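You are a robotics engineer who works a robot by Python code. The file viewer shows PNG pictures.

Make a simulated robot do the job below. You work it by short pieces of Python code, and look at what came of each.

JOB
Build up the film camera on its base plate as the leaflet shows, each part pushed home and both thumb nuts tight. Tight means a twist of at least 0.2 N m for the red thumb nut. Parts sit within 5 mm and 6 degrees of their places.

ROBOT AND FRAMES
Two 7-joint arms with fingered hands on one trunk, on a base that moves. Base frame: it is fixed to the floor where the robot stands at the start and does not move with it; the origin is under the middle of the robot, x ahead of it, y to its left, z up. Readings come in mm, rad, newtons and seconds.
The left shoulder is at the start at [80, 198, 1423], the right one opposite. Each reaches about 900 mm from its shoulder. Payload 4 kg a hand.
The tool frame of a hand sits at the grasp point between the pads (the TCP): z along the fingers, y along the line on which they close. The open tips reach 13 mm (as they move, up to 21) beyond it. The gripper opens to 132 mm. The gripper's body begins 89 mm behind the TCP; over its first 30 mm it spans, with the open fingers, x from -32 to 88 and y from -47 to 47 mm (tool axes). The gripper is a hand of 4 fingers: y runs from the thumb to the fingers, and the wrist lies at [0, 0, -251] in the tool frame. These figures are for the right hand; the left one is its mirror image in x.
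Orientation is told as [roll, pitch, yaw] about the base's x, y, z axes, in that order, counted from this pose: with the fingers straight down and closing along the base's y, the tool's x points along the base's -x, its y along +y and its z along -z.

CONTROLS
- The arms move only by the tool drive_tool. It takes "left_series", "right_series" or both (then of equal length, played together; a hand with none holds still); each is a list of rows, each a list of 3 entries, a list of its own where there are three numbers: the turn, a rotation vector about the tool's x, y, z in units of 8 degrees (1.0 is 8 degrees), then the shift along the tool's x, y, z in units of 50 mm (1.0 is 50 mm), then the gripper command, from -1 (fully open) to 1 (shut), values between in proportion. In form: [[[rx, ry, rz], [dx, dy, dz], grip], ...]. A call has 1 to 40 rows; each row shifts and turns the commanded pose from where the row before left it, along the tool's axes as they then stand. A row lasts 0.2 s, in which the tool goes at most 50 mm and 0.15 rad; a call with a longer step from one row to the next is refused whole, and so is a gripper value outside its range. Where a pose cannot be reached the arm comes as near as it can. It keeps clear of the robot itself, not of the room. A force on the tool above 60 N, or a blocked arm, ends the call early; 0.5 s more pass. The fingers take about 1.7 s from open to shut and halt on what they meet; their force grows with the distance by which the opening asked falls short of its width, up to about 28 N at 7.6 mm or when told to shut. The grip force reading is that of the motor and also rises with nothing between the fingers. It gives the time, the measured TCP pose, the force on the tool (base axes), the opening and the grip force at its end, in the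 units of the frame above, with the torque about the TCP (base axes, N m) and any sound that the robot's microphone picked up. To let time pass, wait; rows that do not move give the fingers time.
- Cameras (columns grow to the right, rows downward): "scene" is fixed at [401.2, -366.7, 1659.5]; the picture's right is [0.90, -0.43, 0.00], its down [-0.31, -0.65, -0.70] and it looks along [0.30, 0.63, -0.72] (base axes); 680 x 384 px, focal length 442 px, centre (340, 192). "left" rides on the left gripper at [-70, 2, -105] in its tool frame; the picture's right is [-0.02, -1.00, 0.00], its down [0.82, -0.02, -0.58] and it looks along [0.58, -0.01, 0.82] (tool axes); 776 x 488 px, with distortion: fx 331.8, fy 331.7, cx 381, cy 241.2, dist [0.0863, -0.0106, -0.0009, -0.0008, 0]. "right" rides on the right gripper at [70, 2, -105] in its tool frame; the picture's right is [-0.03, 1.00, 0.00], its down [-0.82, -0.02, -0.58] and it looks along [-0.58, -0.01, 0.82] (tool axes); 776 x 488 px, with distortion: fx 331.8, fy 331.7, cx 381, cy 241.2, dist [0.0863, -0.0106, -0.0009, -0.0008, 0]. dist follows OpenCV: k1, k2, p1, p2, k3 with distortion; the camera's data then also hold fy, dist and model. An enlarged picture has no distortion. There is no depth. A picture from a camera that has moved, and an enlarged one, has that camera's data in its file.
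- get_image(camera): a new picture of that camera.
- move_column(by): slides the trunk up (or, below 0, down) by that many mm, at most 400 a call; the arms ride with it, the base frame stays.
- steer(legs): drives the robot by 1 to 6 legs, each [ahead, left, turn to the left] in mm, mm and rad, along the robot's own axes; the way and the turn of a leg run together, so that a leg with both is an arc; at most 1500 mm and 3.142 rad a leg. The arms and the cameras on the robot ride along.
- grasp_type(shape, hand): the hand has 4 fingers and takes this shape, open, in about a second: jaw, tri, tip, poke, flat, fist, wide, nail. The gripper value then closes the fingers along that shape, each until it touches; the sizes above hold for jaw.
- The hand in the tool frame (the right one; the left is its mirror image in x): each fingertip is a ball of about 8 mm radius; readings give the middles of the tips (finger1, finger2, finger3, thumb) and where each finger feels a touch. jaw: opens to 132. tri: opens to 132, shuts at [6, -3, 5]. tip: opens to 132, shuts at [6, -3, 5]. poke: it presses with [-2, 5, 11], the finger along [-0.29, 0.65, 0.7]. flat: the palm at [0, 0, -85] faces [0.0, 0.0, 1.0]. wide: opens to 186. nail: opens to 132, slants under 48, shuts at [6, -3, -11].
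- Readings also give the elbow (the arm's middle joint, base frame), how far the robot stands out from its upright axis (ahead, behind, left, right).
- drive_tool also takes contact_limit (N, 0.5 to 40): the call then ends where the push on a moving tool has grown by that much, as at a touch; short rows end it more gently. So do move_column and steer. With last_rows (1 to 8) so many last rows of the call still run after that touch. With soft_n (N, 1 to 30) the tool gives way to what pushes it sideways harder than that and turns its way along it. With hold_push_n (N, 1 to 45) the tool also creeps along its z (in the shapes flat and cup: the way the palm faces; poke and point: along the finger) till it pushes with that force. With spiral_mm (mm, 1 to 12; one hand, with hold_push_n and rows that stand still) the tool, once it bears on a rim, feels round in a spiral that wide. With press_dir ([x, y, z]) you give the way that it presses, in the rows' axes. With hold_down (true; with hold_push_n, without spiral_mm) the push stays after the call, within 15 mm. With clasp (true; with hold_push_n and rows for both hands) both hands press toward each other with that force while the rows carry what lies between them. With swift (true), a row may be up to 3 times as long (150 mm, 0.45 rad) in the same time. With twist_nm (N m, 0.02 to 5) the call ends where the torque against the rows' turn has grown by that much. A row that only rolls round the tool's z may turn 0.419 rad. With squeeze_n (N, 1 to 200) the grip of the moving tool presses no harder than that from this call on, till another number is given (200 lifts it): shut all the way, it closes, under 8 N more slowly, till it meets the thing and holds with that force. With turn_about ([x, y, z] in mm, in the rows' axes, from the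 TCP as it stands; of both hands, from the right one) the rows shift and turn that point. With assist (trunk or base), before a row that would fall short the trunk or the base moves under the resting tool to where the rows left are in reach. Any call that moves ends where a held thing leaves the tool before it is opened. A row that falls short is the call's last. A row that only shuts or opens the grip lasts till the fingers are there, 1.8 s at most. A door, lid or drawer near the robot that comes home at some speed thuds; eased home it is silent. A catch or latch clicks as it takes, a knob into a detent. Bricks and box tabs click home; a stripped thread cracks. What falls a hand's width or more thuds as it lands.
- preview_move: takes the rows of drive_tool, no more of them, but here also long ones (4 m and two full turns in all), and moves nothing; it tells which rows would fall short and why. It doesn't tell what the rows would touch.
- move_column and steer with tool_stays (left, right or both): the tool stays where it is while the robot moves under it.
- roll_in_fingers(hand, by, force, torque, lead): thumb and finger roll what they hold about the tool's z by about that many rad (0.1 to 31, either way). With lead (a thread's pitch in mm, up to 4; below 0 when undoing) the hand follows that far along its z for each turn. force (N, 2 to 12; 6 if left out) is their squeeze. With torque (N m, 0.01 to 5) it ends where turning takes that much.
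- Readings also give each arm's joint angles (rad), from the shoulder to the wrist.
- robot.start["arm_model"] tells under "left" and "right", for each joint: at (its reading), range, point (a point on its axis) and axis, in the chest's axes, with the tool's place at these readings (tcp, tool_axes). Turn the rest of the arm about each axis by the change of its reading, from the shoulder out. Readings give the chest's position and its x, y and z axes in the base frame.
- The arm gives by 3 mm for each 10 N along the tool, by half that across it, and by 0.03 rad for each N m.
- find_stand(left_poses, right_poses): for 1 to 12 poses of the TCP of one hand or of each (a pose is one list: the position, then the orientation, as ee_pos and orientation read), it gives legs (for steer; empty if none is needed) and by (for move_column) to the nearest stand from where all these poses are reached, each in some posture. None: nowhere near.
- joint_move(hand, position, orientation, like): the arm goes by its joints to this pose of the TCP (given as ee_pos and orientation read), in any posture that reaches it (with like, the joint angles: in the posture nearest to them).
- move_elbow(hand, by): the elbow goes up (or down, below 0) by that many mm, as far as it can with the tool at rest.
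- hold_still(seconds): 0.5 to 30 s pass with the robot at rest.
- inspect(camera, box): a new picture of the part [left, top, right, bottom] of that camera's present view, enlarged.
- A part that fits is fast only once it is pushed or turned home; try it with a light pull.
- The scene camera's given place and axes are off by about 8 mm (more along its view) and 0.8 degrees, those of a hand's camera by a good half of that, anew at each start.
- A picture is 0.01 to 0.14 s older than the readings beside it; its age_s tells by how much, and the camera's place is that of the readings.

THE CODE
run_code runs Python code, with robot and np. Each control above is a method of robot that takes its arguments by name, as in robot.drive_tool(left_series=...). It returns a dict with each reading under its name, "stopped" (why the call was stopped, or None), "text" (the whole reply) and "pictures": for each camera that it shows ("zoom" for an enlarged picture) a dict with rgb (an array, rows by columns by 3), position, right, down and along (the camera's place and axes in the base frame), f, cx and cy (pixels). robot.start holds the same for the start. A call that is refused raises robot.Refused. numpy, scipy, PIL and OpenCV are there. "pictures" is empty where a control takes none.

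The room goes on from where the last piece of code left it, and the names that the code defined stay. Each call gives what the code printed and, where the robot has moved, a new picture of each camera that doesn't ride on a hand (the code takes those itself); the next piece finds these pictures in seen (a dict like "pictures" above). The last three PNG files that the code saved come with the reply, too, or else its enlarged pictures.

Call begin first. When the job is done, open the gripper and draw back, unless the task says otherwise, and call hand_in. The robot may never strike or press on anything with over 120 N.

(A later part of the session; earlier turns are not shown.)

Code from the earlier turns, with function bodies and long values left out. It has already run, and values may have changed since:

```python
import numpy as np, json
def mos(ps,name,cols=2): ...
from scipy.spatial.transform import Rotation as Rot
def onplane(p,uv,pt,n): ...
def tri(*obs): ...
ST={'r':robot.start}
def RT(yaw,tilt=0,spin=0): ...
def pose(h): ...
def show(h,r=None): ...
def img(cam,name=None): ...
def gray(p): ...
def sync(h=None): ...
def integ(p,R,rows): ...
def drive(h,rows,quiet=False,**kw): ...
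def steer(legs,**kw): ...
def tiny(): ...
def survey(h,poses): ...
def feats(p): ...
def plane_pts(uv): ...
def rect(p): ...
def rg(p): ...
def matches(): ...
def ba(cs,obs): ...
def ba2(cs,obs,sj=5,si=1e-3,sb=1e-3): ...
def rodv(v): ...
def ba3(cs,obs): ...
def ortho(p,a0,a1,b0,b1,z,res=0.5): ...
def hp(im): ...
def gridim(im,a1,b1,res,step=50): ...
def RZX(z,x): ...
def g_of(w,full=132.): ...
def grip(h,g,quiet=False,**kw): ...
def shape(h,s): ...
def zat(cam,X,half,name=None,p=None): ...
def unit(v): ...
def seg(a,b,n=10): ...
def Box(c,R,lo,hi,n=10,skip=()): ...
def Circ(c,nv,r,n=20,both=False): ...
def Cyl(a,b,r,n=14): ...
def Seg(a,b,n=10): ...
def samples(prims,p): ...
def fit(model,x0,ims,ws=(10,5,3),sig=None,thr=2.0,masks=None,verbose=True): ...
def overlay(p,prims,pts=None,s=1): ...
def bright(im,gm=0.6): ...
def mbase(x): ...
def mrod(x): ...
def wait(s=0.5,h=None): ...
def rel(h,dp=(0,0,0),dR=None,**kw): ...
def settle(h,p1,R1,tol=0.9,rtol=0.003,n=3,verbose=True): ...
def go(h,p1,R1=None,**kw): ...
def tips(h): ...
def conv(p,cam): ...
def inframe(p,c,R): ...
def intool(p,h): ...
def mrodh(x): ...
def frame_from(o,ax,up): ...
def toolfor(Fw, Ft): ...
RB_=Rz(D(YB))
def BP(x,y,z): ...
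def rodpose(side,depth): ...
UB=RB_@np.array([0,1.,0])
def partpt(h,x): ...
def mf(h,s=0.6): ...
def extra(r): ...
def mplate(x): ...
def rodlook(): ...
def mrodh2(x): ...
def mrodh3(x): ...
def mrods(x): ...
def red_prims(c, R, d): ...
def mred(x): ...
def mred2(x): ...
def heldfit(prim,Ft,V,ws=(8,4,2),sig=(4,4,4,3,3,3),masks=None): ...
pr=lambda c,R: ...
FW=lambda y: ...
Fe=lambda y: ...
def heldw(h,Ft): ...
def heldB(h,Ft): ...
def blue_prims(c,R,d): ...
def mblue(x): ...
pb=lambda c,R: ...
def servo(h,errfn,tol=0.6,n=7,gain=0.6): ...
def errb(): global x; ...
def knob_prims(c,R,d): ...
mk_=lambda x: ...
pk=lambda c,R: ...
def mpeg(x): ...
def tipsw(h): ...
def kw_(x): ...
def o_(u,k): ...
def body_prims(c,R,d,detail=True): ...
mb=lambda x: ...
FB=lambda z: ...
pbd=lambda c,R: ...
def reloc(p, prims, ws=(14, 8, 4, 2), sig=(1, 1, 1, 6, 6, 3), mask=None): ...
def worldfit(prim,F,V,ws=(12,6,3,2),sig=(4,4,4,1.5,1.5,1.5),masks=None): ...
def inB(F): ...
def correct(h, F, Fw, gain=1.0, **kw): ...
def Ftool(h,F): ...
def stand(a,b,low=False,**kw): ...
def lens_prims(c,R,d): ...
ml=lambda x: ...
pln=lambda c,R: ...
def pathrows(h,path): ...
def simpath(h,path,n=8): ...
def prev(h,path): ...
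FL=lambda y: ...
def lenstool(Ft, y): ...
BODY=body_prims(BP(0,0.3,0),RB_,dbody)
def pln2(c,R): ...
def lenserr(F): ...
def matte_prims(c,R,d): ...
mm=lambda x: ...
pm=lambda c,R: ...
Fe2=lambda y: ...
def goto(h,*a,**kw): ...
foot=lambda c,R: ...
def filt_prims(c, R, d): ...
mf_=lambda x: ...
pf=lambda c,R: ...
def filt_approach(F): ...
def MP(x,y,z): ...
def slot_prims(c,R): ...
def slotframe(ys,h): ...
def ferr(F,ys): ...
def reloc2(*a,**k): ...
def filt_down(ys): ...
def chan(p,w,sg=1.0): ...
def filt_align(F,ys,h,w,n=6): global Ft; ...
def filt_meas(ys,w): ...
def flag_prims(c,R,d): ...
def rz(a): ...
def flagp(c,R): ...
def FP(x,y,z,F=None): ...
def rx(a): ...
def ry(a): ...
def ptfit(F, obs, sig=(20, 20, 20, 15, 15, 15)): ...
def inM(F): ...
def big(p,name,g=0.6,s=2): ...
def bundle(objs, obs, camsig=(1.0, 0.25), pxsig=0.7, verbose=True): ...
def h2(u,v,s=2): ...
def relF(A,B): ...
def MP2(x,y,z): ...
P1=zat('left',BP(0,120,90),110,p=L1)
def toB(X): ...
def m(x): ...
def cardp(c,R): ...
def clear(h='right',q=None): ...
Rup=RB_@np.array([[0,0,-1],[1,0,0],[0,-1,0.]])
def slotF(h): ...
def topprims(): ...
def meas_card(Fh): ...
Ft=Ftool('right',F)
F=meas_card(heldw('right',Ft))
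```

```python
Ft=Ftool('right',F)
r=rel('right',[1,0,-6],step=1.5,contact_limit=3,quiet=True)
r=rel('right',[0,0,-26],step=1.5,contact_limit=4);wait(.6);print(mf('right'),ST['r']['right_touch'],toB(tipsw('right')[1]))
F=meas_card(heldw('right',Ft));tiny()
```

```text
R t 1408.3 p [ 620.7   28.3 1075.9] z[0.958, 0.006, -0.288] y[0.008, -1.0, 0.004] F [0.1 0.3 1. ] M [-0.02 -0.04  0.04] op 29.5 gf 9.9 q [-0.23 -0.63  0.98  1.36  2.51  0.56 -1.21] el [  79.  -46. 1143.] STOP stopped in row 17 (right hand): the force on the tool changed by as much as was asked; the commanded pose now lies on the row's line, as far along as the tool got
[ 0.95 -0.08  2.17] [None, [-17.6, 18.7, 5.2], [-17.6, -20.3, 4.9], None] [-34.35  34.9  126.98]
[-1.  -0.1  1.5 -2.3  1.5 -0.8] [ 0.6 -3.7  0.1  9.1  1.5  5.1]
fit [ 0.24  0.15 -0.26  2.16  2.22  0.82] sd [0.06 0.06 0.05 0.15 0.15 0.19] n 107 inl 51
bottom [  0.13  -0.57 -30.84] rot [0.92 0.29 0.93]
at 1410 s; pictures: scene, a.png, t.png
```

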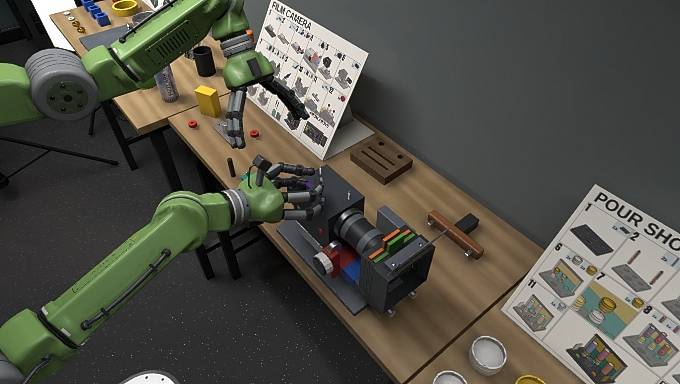

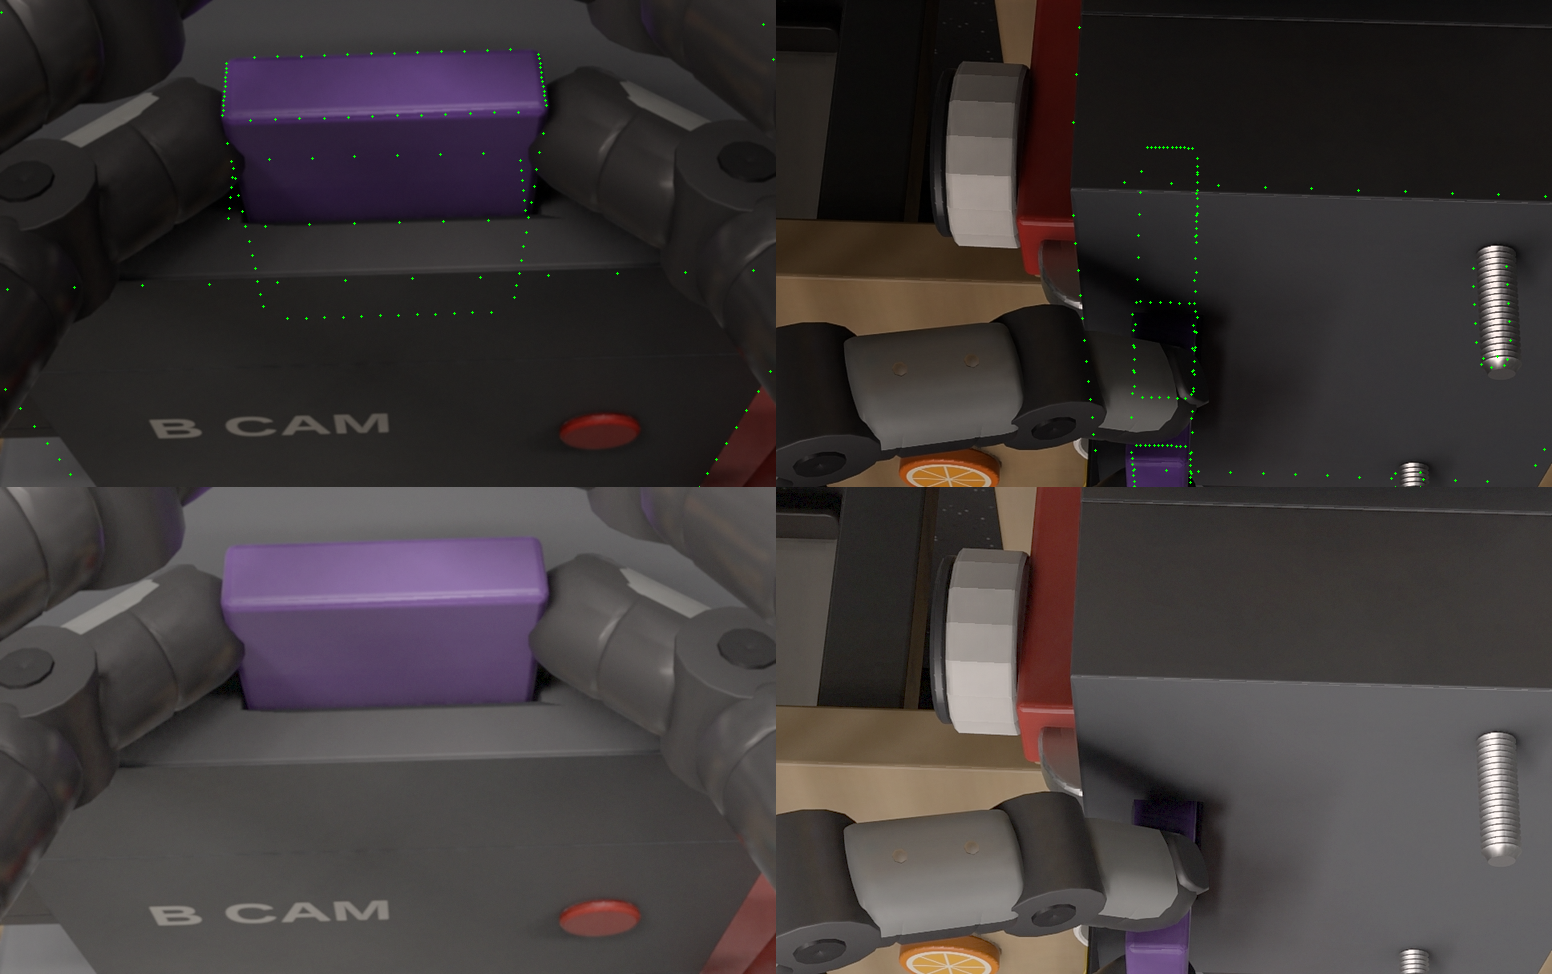

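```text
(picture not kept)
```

```python
drive('right',[[[0,0,0],[0,0,0],float(g_of(w))] for w in (34,42,50)],quiet=True);wait(.5)
rel('right',[3,0,27],step=5,quiet=True);grip('right',g_of(10),quiet=True,squeeze_n=200)
tp=tipsw('right');e=BP(-30.95,59.87,110+25+12)-(tp[1]+tp[2])/2;print(e);rel('right',e,step=3,quiet=True);wait(.5)
za=zat('left',BP(-31,60,125),45)
r=rel('right',[0,0,-10],step=1,contact_limit=3,quiet=True);print(toB(tipsw('right')[1]),mf('right'))
for i in range(4):
    r=rel('right',[0,0,-2],step=1,quiet=True);f=mf('right');print(toB(tipsw('right')[1:3].mean(0)),f,[l for l in r['text'].split('\n') if 'sound' in l or 'click' in l])
    if f[2]>12:break
rel('right',[0,0,22],step=5,quiet=True);wait(.5)
zb=zat('left',BP(-31,60,125),45)
mos([bright(za['rgb']),bright(zb['rgb'])],'a.png');tiny()
```

```text
[ 0.87 -0.44 -4.99]
R t 1420.2 p [ 624.1   28.  1092.2] z[0.958, 0.004, -0.288] y[0.006, -1.0, 0.004] F [-0.4  0.8  1.1] M [0.   0.   0.03] op 9.8 gf 0.1 q [-0.23 -0.64  1.02  1.37  2.54  0.6  -1.26] el [  84.  -44. 1152.] STOP stopped in row 8 (right hand): the force on the tool changed by as much as was asked; the commanded pose now lies on the row's line, as far along as the tool got
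[-31.33  46.06 143.79] [0.12 0.15 1.25]
[-31.14  59.19 143.22] [0.26 0.01 2.61] []
[-30.53  58.32 142.84] [0.33 0.52 4.82] []
[-31.73  58.42 142.79] [0.3  0.51 7.02] []
[-30.7  59.1 142.9] [-0.3   1.52  9.95] []
at 1428 s; pictures: scene, a.png, t.png
```

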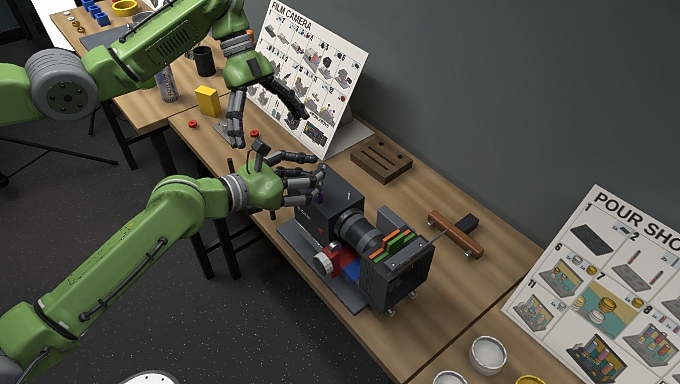

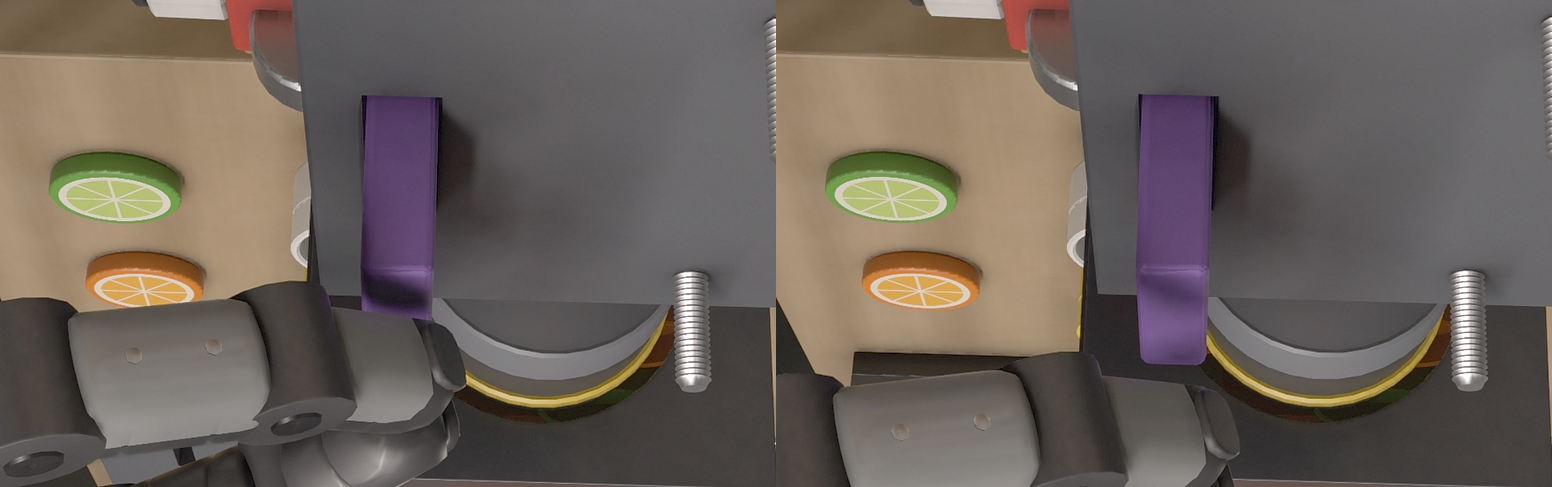

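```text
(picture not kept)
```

```python
print('slot floor',toB(onplane(P1,(255,425),BP(0,39.5,0),UB)))
goto('left',[600,260,1200],RT(-60,28,150),quiet=True)
goto('left',[560,330,1220],RT(-20,32,70),quiet=True)
goto('left',[540,380,1230],RT(0,35,0),quiet=True);show('left')
goto('right',[630,25,1160],RT(170,-55),g=-1,quiet=True)
goto('right',[600,0,1170],RT(120,-20),quiet=True)
goto('right',[570,-20,1150],RT(60,10),quiet=True)
goto('right',[550,-20,1140],RT(20,15),quiet=True);show('right');print(clear())
stand(60,650);wait(.5);show('right');show('left')
r1=img('right');l1=img('left');mos([r1,l1],'a.png');tiny()
```

```text
slot floor [-30.85  39.5   80.25]
L t 1436.7 p [ 544.4  378.6 1230. ] z[0.57, 0.005, -0.821] y[-0.007, 1.0, 0.001] F [ 0.  -0.8  1.1] M [ 0.    0.02 -0.02] op 131.6 gf 0.0 q [ 0.08 -0.49  1.68  1.25  0.91 -2.33  2.38] el [ 175.  358. 1225.] 
R t 1444.3 p [ 550.8  -20.  1139.3] z[0.24, 0.095, -0.966] y[-0.343, 0.939, 0.008] F [ 0.6  0.8 -0.4] M [0.   0.01 0.  ] op 131.7 gf 0.0 q [ 0.   -0.18  1.4   1.03  2.12  2.68  0.14] el [ 229.  -43. 1217.] 
{'body': 285, 'matte': 237, 'lens': 321}
base [ 56.88 649.33  -0.08] None chest [  58.38  646.19 1408.2 ]
R t 1448.1 p [ 600.4  475.4 1139.5] z[0.24, 0.094, -0.966] y[-0.347, 0.938, 0.005] F [ 0.3 -0.3 -1.1] M [ 0.01 -0.    0.03] op 131.7 gf 0.1 q [ 0.   -0.18  1.4   1.03  2.11  2.68  0.14] el [ 277.  452. 1219.] 
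L t 1448.1 p [ 594.7  874.8 1229.7] z[0.569, 0.003, -0.823] y[-0.006, 1.0, 0.0] F [-0.8  0.4  0. ] M [0.   0.01 0.  ] op 131.6 gf 0.0 q [ 0.08 -0.48  1.65  1.28  0.91 -2.33  2.38] el [ 227.  852. 1226.]
at 1448 s; pictures: scene, a.png, t.png
```

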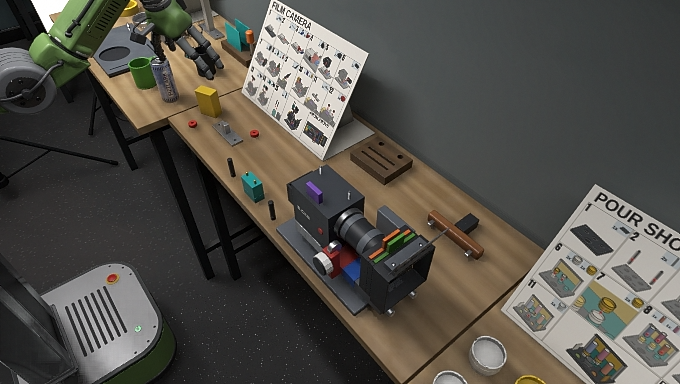

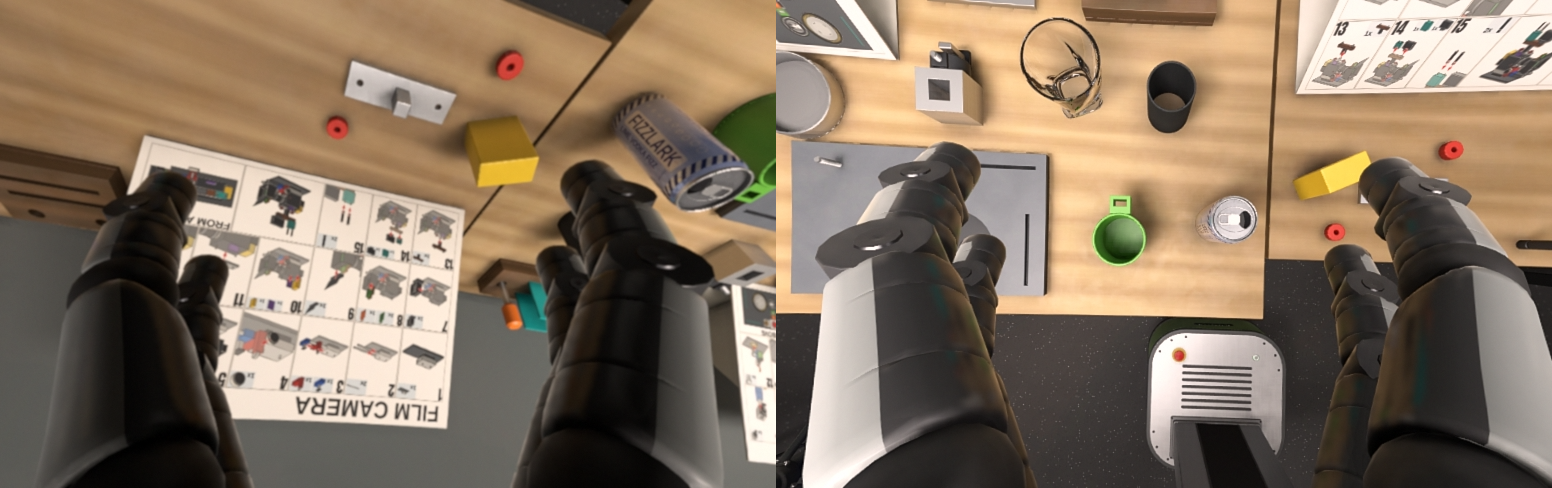

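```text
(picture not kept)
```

```python
SB1=zat('scene',BP(0,-20,60),190)
Q0=zat('scene',[670,600,890],110)
QL=zat('left',[675,660,900],80)
goto('right',[620,560,1060],RT(20,10),quiet=True);wait(.8)
r1=img('right');Q1=zat('right',[675,660,900],90,p=r1);T1=zat('right',[665,523,870],85,p=r1)
mos([Q0,QL,Q1,T1],'a.png');mos([SB1],'b.png',1);tiny()
```

```text
at 1451 s; pictures: scene, a.png, b.png, t.png
```

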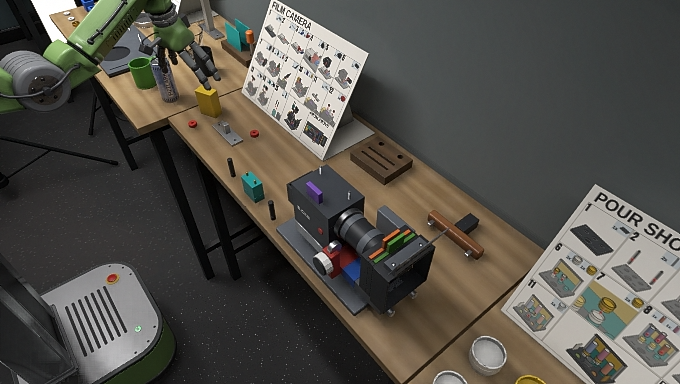

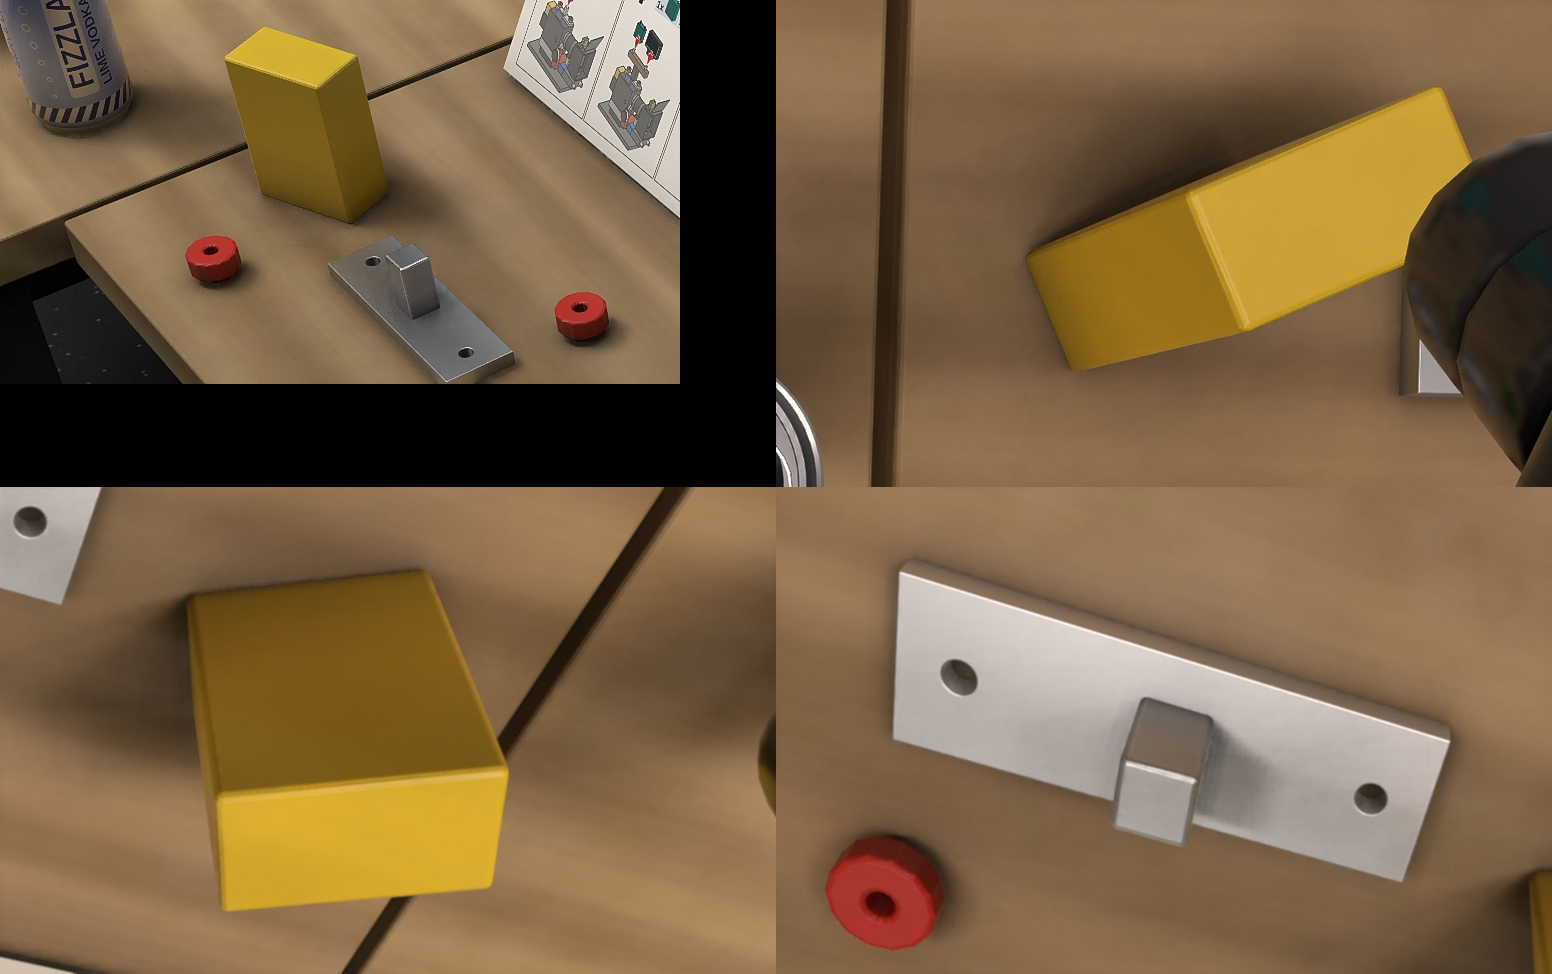

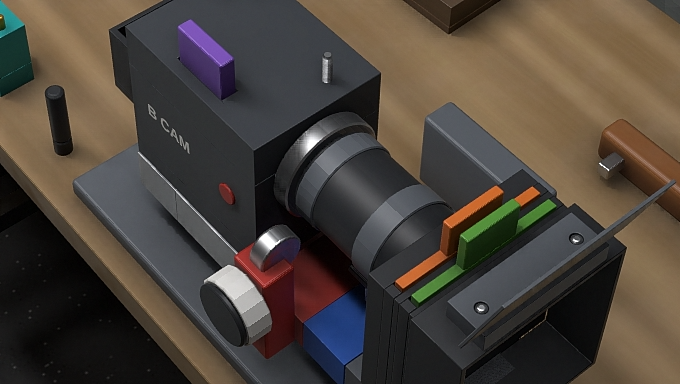

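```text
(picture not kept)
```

```python
c0=tri((Q1,(219,310)),(Q0,(318,88)));c1=tri((Q1,(507,279)),(Q0,(225,58)),(QL,(470,329)));c2=tri((Q1,(491,401)),(Q0,(264,28)),(QL,(412,193)));c3=tri((Q1,(224,423)),(Q0,(358,55)),(QL,(663,88)));print(c0,c1,c2,c3)
cc=(c0[0]+c1[0]+c2[0]+c3[0])/4;d=c1[0]-c0[0];yw=np.degrees(np.arctan2(d[1],d[0]))
def m(x): return [Box(np.array(x[:3]),rz(x[3]),[-x[4]/2,-x[5]/2,-x[6]],[x[4]/2,x[5]/2,0],12)]
x=fit(m,[cc[0],cc[1],cc[2],yw,58,31,cc[2]-861],[Q0,Q1,QL],ws=(8,4,2),sig=[3,3,3,3,3,3,2])
mos([overlay(p,m(x)) for p in (Q0,Q1,QL)],'a.png')
print('can',tri((l1,(456,219)),(r1,(717,187))))
```

```text
(array([677.4 , 614.32, 940.04]), [0.45, 0.45]) (array([651.81, 663.52, 941.75]), [0.77, 0.99, 1.04]) (array([679.32, 676.76, 941.83]), [1.54, 1.07, 1.08]) (array([703.23, 625.63, 942.  ]), [1.06, 1.23, 1.51])
fit [677.89 644.82 941.45 114.59  57.24  29.92  80.84] sd [0.04 0.04 0.08 0.1  0.06 0.09 0.13] n 286 inl 202
can (array([606.17, 788.14, 963.18]), [7.6, 7.6])
at 1451 s; pictures: a.png
```

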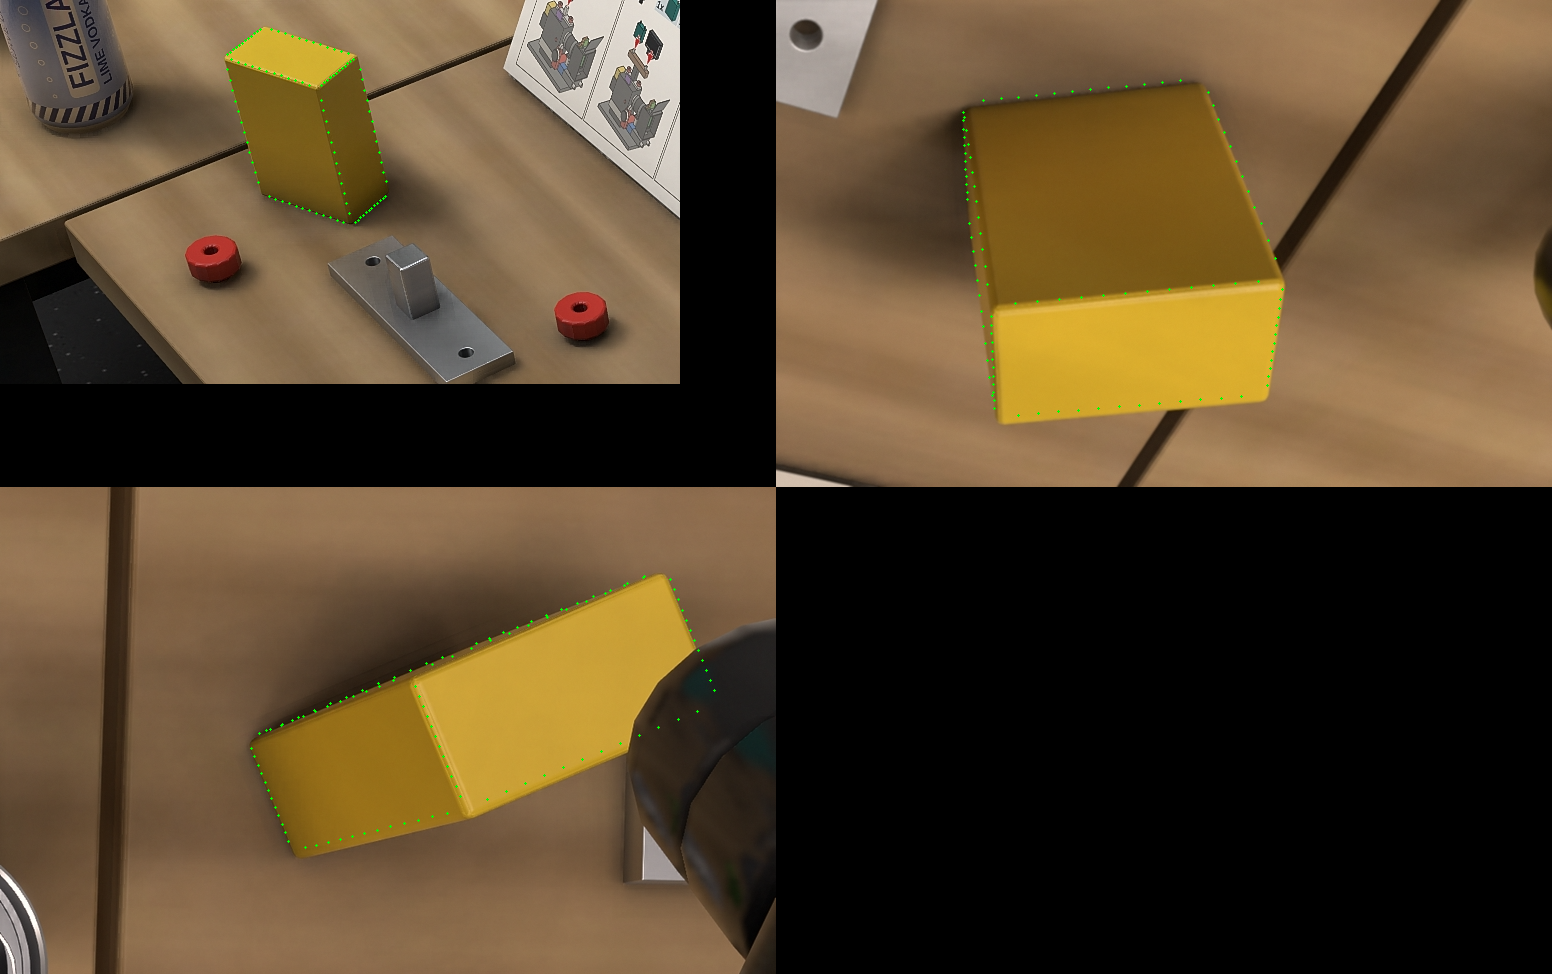

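```python
FBt=(np.array([x[0],x[1],861.3]),rz(x[3]-90))   # y = wide direction
def batp(c,R): return [Box(np.array(c),R,[-15.3,-28.8,0],[15.3,28.8,80.2],12)]
Rg=RT(x[3]-90,0,0);tip=Rg@np.array([-18,0,5.]);tc=FBt[0]+[0,0,65]
goto('right',tc+[0,0,70]-tip,Rg,g=g_of(80),quiet=True);settle('right',tc+[0,0,70]-tip,Rg);wait(.5)
z1=zat('right',tc,70);F2=worldfit(batp,FBt,[chan(z1,[0,1,-1])],ws=(10,5,2),sig=(3,3,.3,.1,.1,2));FBt=F2;tc=FBt[0]+[0,0,65]
r=goto('right',tc-tip,Rg,step=8,contact_limit=4);assert not r['stopped']
for i in range(2):
    tp=tipsw('right');e=tc-(tp[1]+tp[2])/2;print(e)
    if np.abs(e).max()<1.2:break
    r=rel('right',e*0.7,step=2,quiet=True)
grip('right',g_of(46),squeeze_n=8);grip('right',g_of(42),squeeze_n=20);wait(.5);print((tipsw('right')-FBt[0])@FBt[1],ST['r']['right_touch'])
rel('right',[0,0,20],step=4);wait(1);print(mf('right'))
r1=img('right');z2=zat('right',tc,70,p=r1);F3=worldfit(batp,(FBt[0]+[0,0,20],FBt[1]),[chan(z2,[0,1,-1])],ws=(10,5,2),sig=(3,3,3,3,3,3))
mos([overlay(z1,batp(*F2)),overlay(z2,batp(*F3)),r1],'a.png');tiny()
```

```text
R t 1453.7 p [ 663.2  637.1 1001. ] z[-0.002, -0.003, -1.0] y[-0.416, 0.91, -0.002] F [0.5 0.5 0.4] M [0.01 0.01 0.  ] op 79.6 gf 0.0 q [-0.34  0.51  0.64  0.62  2.36  2.21  0.7 ] el [ 373.  532. 1229.] 
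fit [ 0.28  0.27 -0.52 -0.01  0.07  0.54] sd [0.1  0.1  0.19 0.08 0.06 0.14] n 84 inl 61
R t 1457.5 p [664.6 639.5 927.2] z[-0.005, -0.004, -1.0] y[-0.413, 0.911, -0.002] F [-0.8 -0.   0.3] M [ 0.01 -0.02  0.01] op 79.6 gf 0.1 q [-0.34  0.58  0.41  0.6   2.51  1.94  0.86] el [ 378.  538. 1213.] 
[-2.89 -1.93  3.79]
[-1.26 -0.7  -1.87]
R t 1460.4 p [661.5 637.4 930. ] z[-0.003, -0.003, -1.0] y[-0.414, 0.91, -0.002] F [-0.1  0.9 -0.1] M [-0.02 -0.01  0.02] op 48.0 gf 0.0 q [-0.34  0.56  0.43  0.62  2.5   1.96  0.84] el [ 372.  536. 1211.] 
R t 1461.3 p [661.5 637.3 930.3] z[-0.002, -0.003, -1.0] y[-0.414, 0.91, -0.002] F [-0.1  0.1 -0.1] M [ 0.05 -0.01  0.05] op 45.1 gf 0.1 q [-0.34  0.56  0.43  0.62  2.5   1.96  0.84] el [ 372.  536. 1211.] 
[[-36.75  29.31  64.54]
 [ -0.18  34.87  62.95]
 [ -1.21 -34.22  63.08]
 [-37.13 -27.99  65.13]] [None, [-18.0, 29.8, 6.0], [-18.1, -29.4, 6.3], None]
R t 1463.3 p [661.  638.1 949.3] z[-0.003, -0.003, -1.0] y[-0.414, 0.91, -0.002] F [ 0.1 -0.5 -2.1] M [-0.01  0.02  0.  ] op 45.0 gf 0.1 q [-0.34  0.53  0.49  0.63  2.46  2.04  0.8 ] el [ 368.  534. 1212.] 
[ 0.39 -0.16 -2.39]
fit [ 0.46  1.31 -3.11  0.02  0.36 -0.42] sd [0.1  0.12 0.09 0.11 0.09 0.17] n 82 inl 65
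at 1465 s; pictures: scene, a.png, t.png
```

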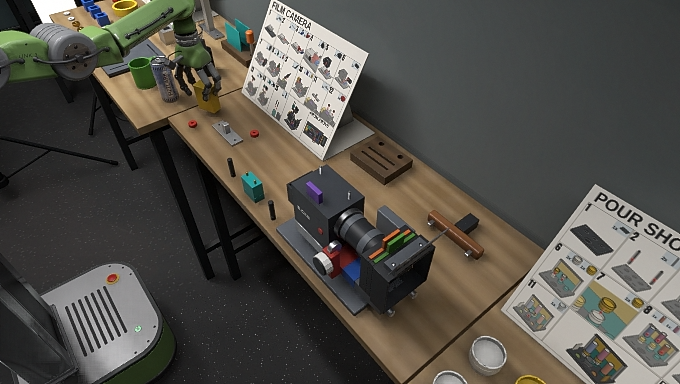

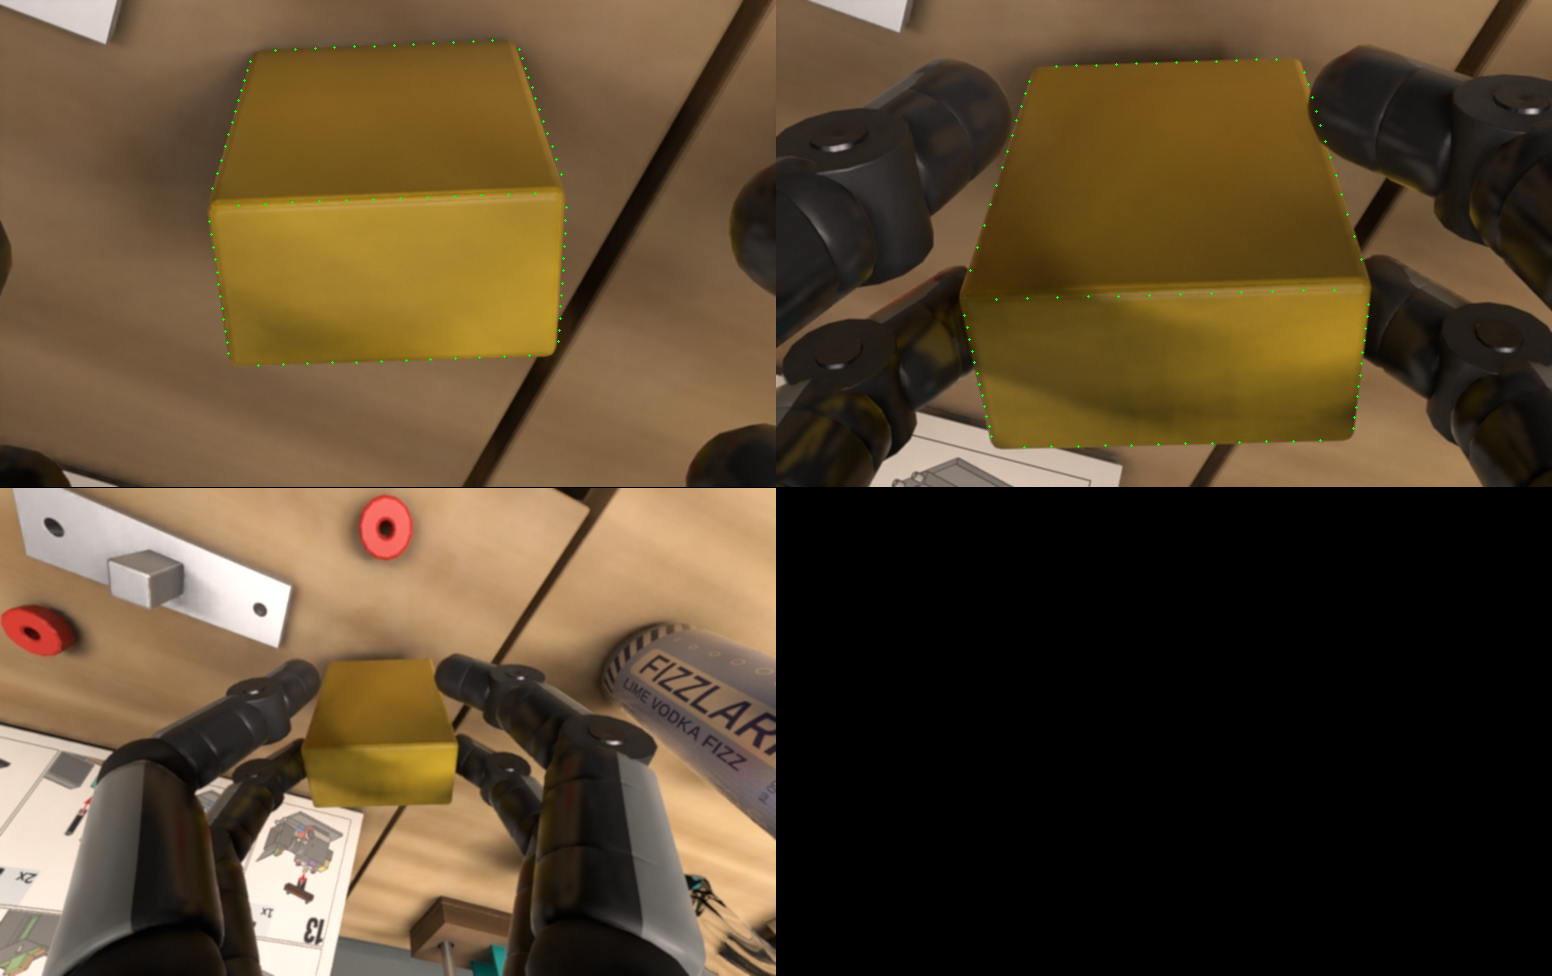

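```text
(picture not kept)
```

```python
grip('right',1,squeeze_n=16);wait(.5);print((tipsw('right')-F3[0])@F3[1],ST['r']['right_touch'])
z2=zat('right',tc,70);F3=worldfit(batp,F3,[chan(z2,[0,1,-1])],ws=(10,5,2),sig=(3,3,3,3,3,3))
wait(3)
z3=zat('right',tc,70);F4=worldfit(batp,F3,[chan(z3,[0,1,-1])],ws=(6,3,2),sig=(3,3,3,3,3,3))
mos([overlay(z2,batp(*F3)),overlay(z3,batp(*F4))],'a.png');tiny()
```

```text
R t 1470.0 p [660.5 639.5 951. ] z[-0.001, -0.003, -1.0] y[-0.412, 0.911, -0.002] F [-0.5 -0.8  3. ] M [-0.02 -0.07  0.02] op 14.7 gf 4.5 q [-0.34  0.53  0.5   0.63  2.46  2.04  0.8 ] el [ 368.  534. 1214.] 
[[-38.06   7.67  67.88]
 [ -1.7   32.34  68.61]
 [ -2.32 -30.76  68.85]
 [-37.84  -3.73  68.24]] [None, [-19.0, 26.7, 9.0], [-17.5, -27.4, 9.1], None]
fit [-0.73 -0.26 -0.6  -0.47  1.21  0.2 ] sd [0.17 0.16 0.19 0.14 0.14 0.28] n 29 inl 22
fit [-0.25  0.01  0.23 -0.11  0.2  -1.  ] sd [0.17 0.14 0.19 0.14 0.16 0.33] n 29 inl 20
at 1474 s; pictures: scene, a.png, t.png
```

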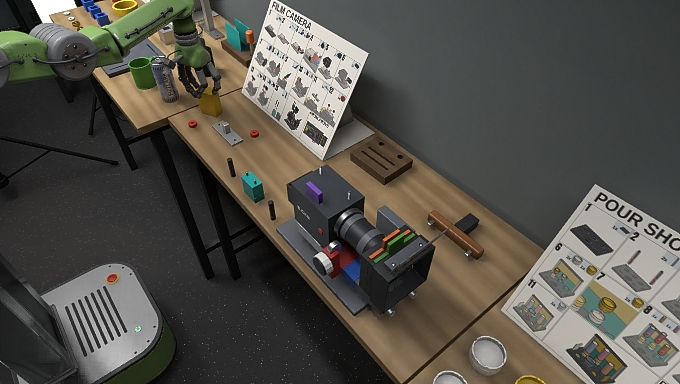

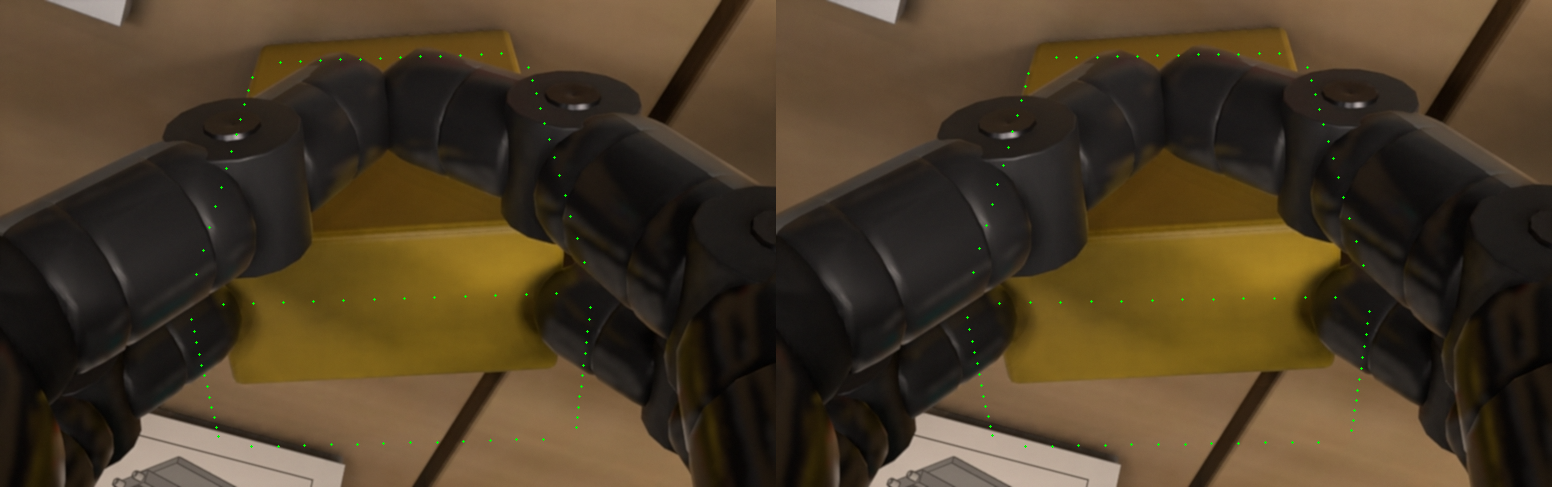

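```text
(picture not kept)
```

```python
grip('right',g_of(80),quiet=True,squeeze_n=200);wait(.5)
z1=zat('right',tc,70);FBt=worldfit(batp,FBt,[chan(z1,[0,1,-1])],ws=(10,5,2),sig=(3,3,.3,.1,.1,2));tc=FBt[0]+[0,0,56]
Rg=FBt[1]@RT(0);tp=tipsw('right');r=rel('right',tc-(tp[1]+tp[2])/2,Rg@pose('right')[1].T,step=5,contact_limit=4,quiet=True)
for i in range(2):
    tp=tipsw('right');e=tc-(tp[1]+tp[2])/2;print(e)
    if np.abs(e).max()<1.2:break
    r=rel('right',e*0.6,step=2,quiet=True)
grip('right',g_of(46),squeeze_n=12,quiet=True)
for w in (40,35):
    grip('right',g_of(w),squeeze_n=12);wait(.5);print(w,((tipsw('right')-FBt[0])@FBt[1]).round(1).tolist(),ST['r']['right_touch'],mf('right'))
rel('right',[0,0,10],step=4);wait(.5);print(mf('right'))
z2=zat('right',tc,70);F3=worldfit(batp,(FBt[0]+[0,0,8],FBt[1]),[chan(z2,[0,1,-1])],ws=(10,5,2),sig=(3,3,3,3,3,3))
wait(4);print(mf('right'))
z3=zat('right',tc,70);F4=worldfit(batp,F3,[chan(z3,[0,1,-1])],ws=(10,5,2),sig=(3,3,3,3,3,3))
mos([overlay(z2,batp(*F3)),overlay(z3,batp(*F3))],'a.png');tiny()
```

```text
fit [ 3.26  1.94 -1.04 -0.03  0.07  1.62] sd [0.1  0.09 0.13 0.07 0.07 0.17] n 76 inl 64
[ 0.34 -0.45 -1.04]
R t 1481.6 p [664.9 639.1 922.4] z[-0.002, 0.001, -1.0] y[-0.448, 0.894, 0.002] F [ 0.  -1.2  2.2] M [-0.01 -0.01  0.03] op 43.2 gf 0.2 q [-0.34  0.59  0.38  0.6   2.53  1.91  0.83] el [ 378.  537. 1209.] 
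40 [[-36.7, 28.4, 57.8], [-0.4, 34.7, 56.8], [0.6, -35.1, 56.0], [-35.5, -27.6, 57.5]] [None, [-17.6, 29.0, 6.7], [-17.6, -28.8, 5.6], None] [ 0.41 -0.46  1.63]
R t 1483.8 p [664.8 639.2 922.5] z[-0.002, 0.001, -1.0] y[-0.448, 0.894, 0.002] F [-0.7  0.3  1.6] M [ 0.04 -0.05 -0.04] op 39.2 gf 0.0 q [-0.34  0.59  0.38  0.6   2.53  1.91  0.83] el [ 378.  537. 1209.] 
35 [[-36.1, 25.6, 58.2], [-0.2, 33.8, 56.0], [0.0, -33.3, 55.7], [-36.3, -25.7, 57.4]] [None, [-18.4, 29.2, 6.4], [-18.3, -29.2, 7.1], None] [ 0.28 -0.92  2.45]
R t 1486.1 p [666.1 637.6 929.7] z[-0.003, 0.001, -1.0] y[-0.448, 0.894, 0.002] F [-0.  -0.2 -2.2] M [-0.04  0.06 -0.01] op 38.6 gf 0.0 q [-0.34  0.58  0.41  0.6   2.51  1.95  0.81] el [ 377.  533. 1210.] 
[ 0.08  0.4  -2.29]
fit [ 0.65  0.83  1.13 -0.25  0.11  0.23] sd [0.11 0.16 0.1  0.13 0.11 0.2 ] n 81 inl 49
[ 0.32  0.09 -2.07]
fit [ 0.4  -0.78  0.06 -0.57 -0.52 -0.37] sd [0.1  0.14 0.1  0.12 0.08 0.17] n 79 inl 59
at 1492 s; pictures: scene, a.png, t.png
```

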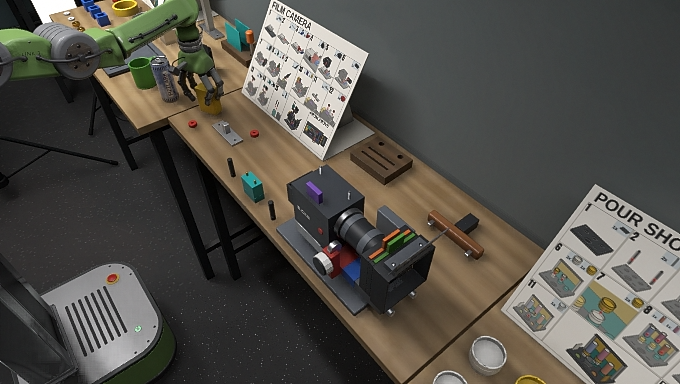

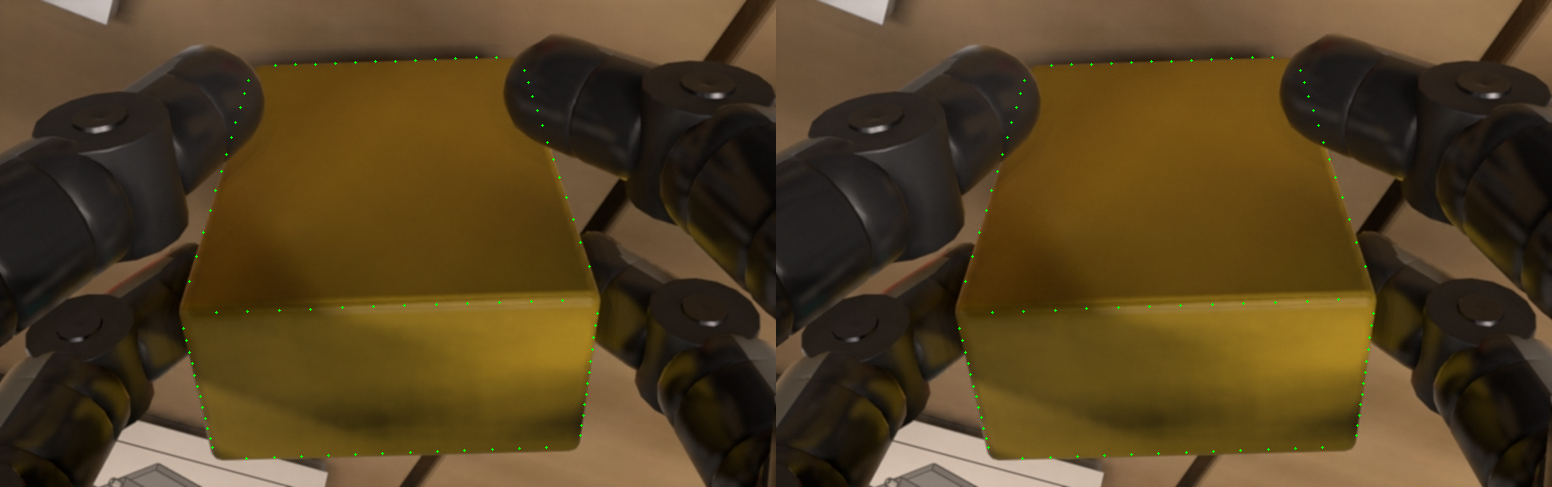

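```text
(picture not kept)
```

```python
Ft=Ftool('right',F3)
p=pose('right')[0];goto('right',[p[0]-5,p[1]-10,1010],step=12,quiet=True)
goto('right',[640,520,1090],RT(-20),step=15,rstep=0.06,quiet=True);wait(.5)
z3=zat('right',heldw('right',Ft)[0]+[0,0,56],70);F4=worldfit(batp,heldw('right',Ft),[chan(z3,[0,1,-1])],ws=(10,5,2),sig=(3,3,3,3,3,3))
stand(100,400);show('right')
def pocketF(h): return (BP(0,139,69.4+h),RB_@rz(-90))
pt,Rt=toolfor(pocketF(15),Ft);print(pt)
prev('right',[([655,200,1100],Rt),(pt,Rt),(pt-[0,0,58],Rt)])
wait(.5);z4=zat('right',heldw('right',Ft)[0]+[0,0,56],70);F4=worldfit(batp,heldw('right',Ft),[chan(z4,[0,1,-1])],ws=(10,5,2),sig=(3,3,3,3,3,3))
mos([overlay(z3,[]),overlay(z4,batp(*F4))],'a.png');tiny()
```

```text
fit [-0.58  0.52  0.16  1.53 -0.92  0.28] sd [0.09 0.15 0.1  0.12 0.09 0.19] n 78 inl 56
base [102.   393.14  -0.02] None chest [ 104.01  397.18 1419.3 ]
R t 1506.3 p [ 684.7  270.2 1086. ] z[-0.003, -0.002, -1.0] y[0.343, 0.939, -0.003] F [ 0.1 -0.2 -2.3] M [0.04 0.01 0.  ] op 38.6 gf 0.0 q [-0.14  0.27  1.02  0.72  2.01  2.68  0.93] el [ 392.  231. 1246.] 
[ 652.25  127.11 1075.42]
  sim [ 655.  200. 1100.] [-0.    0.08  1.21  0.77  1.87  2.83  1.87] el [ 367.  200. 1240.] err 0.001
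  sim [ 652.25  127.11 1075.42] [0.15 0.09 1.11 0.84 1.96 2.73 1.81] el [ 364.  171. 1224.] err 0.000
  sim [ 652.25  127.11 1017.42] [0.15 0.11 0.86 0.99 2.12 2.55 1.97] el [ 358.  172. 1187.] err 0.001
10 every row is in reach
fit [-3.29 -0.97 -0.08  0.2   1.99 -0.69] sd [0.14 0.17 0.21 0.18 0.15 0.25] n 44 inl 32
at 1507 s; pictures: scene, a.png, t.png
```

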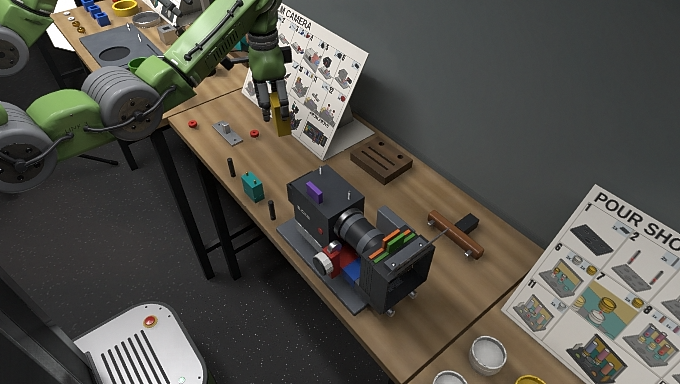

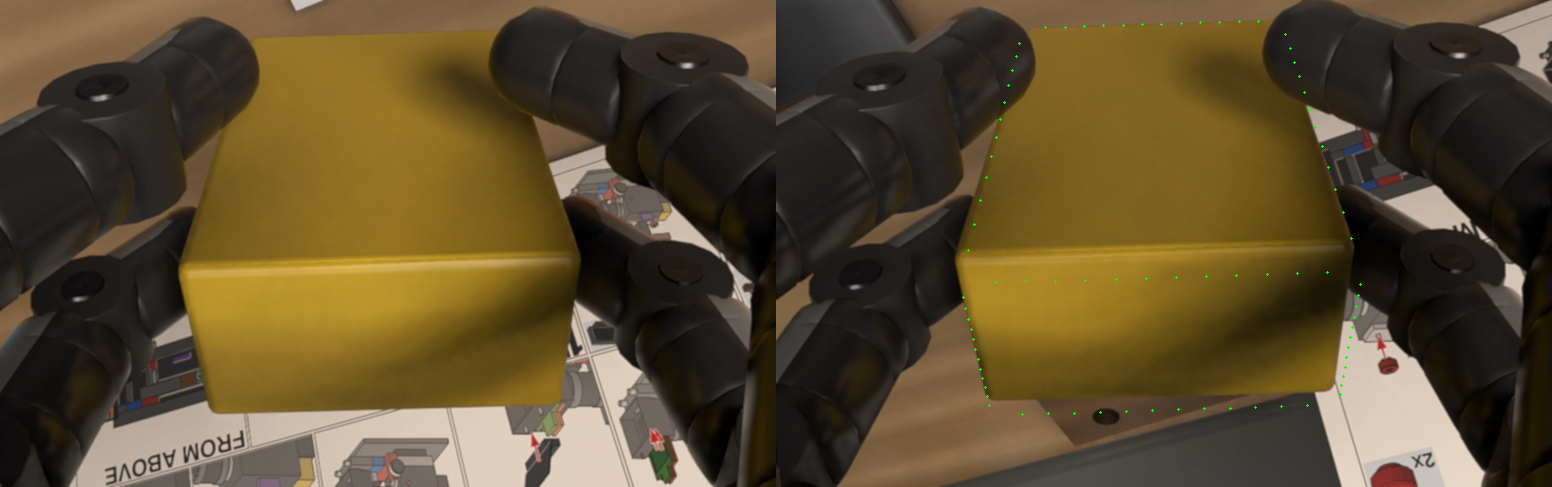

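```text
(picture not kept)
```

```python
Fh=heldw('right',Ft)
F4=worldfit(batp,(Fh[0]-[0,0,4.5],Fh[1]),[z4],ws=(12,6,3,2),sig=(2,2,3,2,2,2));print((tipsw('right')-F4[0])@F4[1])
Ft=Ftool('right',F4);pt,Rt=toolfor(pocketF(18),Ft)
goto('right',[655,200,1095],Rt,step=12,rstep=0.06,quiet=True)
goto('right',pt+[0,20,0],Rt,step=10,quiet=True)
go('right',pt+[0,4,0],Rt,step=5);wait(.5)
def rimp():
    o=[]
    for (hx,y0,y1) in ((33.5,120.2,158.2),(30,122.3,155.6)):
        c=[BP(-hx,y0,69.4),BP(hx,y0,69.4),BP(hx,y1,69.4),BP(-hx,y1,69.4)];o+=[Seg(c[i],c[(i+1)%4],10) for i in (1,2,3)]
    return o
Fh=heldw('right',Ft);r1=img('right');z1=zat('right',Fh[0]+[0,0,25],85,p=r1);s1=zat('scene',Fh[0]+[0,0,15],90)
mos([overlay(z1,batp(*Fh)+rimp()),overlay(s1,batp(*Fh)+rimp()),overlay(z4,batp(*F4)),r1],'a.png');tiny()
```

```text
fit [-2.04 -0.84  2.45  0.43 -0.71 -0.32] sd [0.11 0.22 0.1  0.18 0.1  0.18] n 76 inl 58
[[-34.74  25.93  58.61]
 [  1.15  34.1   56.09]
 [  1.5  -33.    56.22]
 [-34.88 -25.37  58.16]]
R t 1515.6 p [ 654.2  129.1 1081. ] z[-0.004, 0.002, -1.0] y[1.0, 0.011, -0.004] F [ 0.1  0.5 -1.6] M [0.01 0.02 0.02] op 38.6 gf 0.1 q [0.15 0.06 1.22 0.68 2.1  2.58 1.94] el [ 361.  170. 1252.]
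at 1516 s; pictures: scene, a.png, t.png
```

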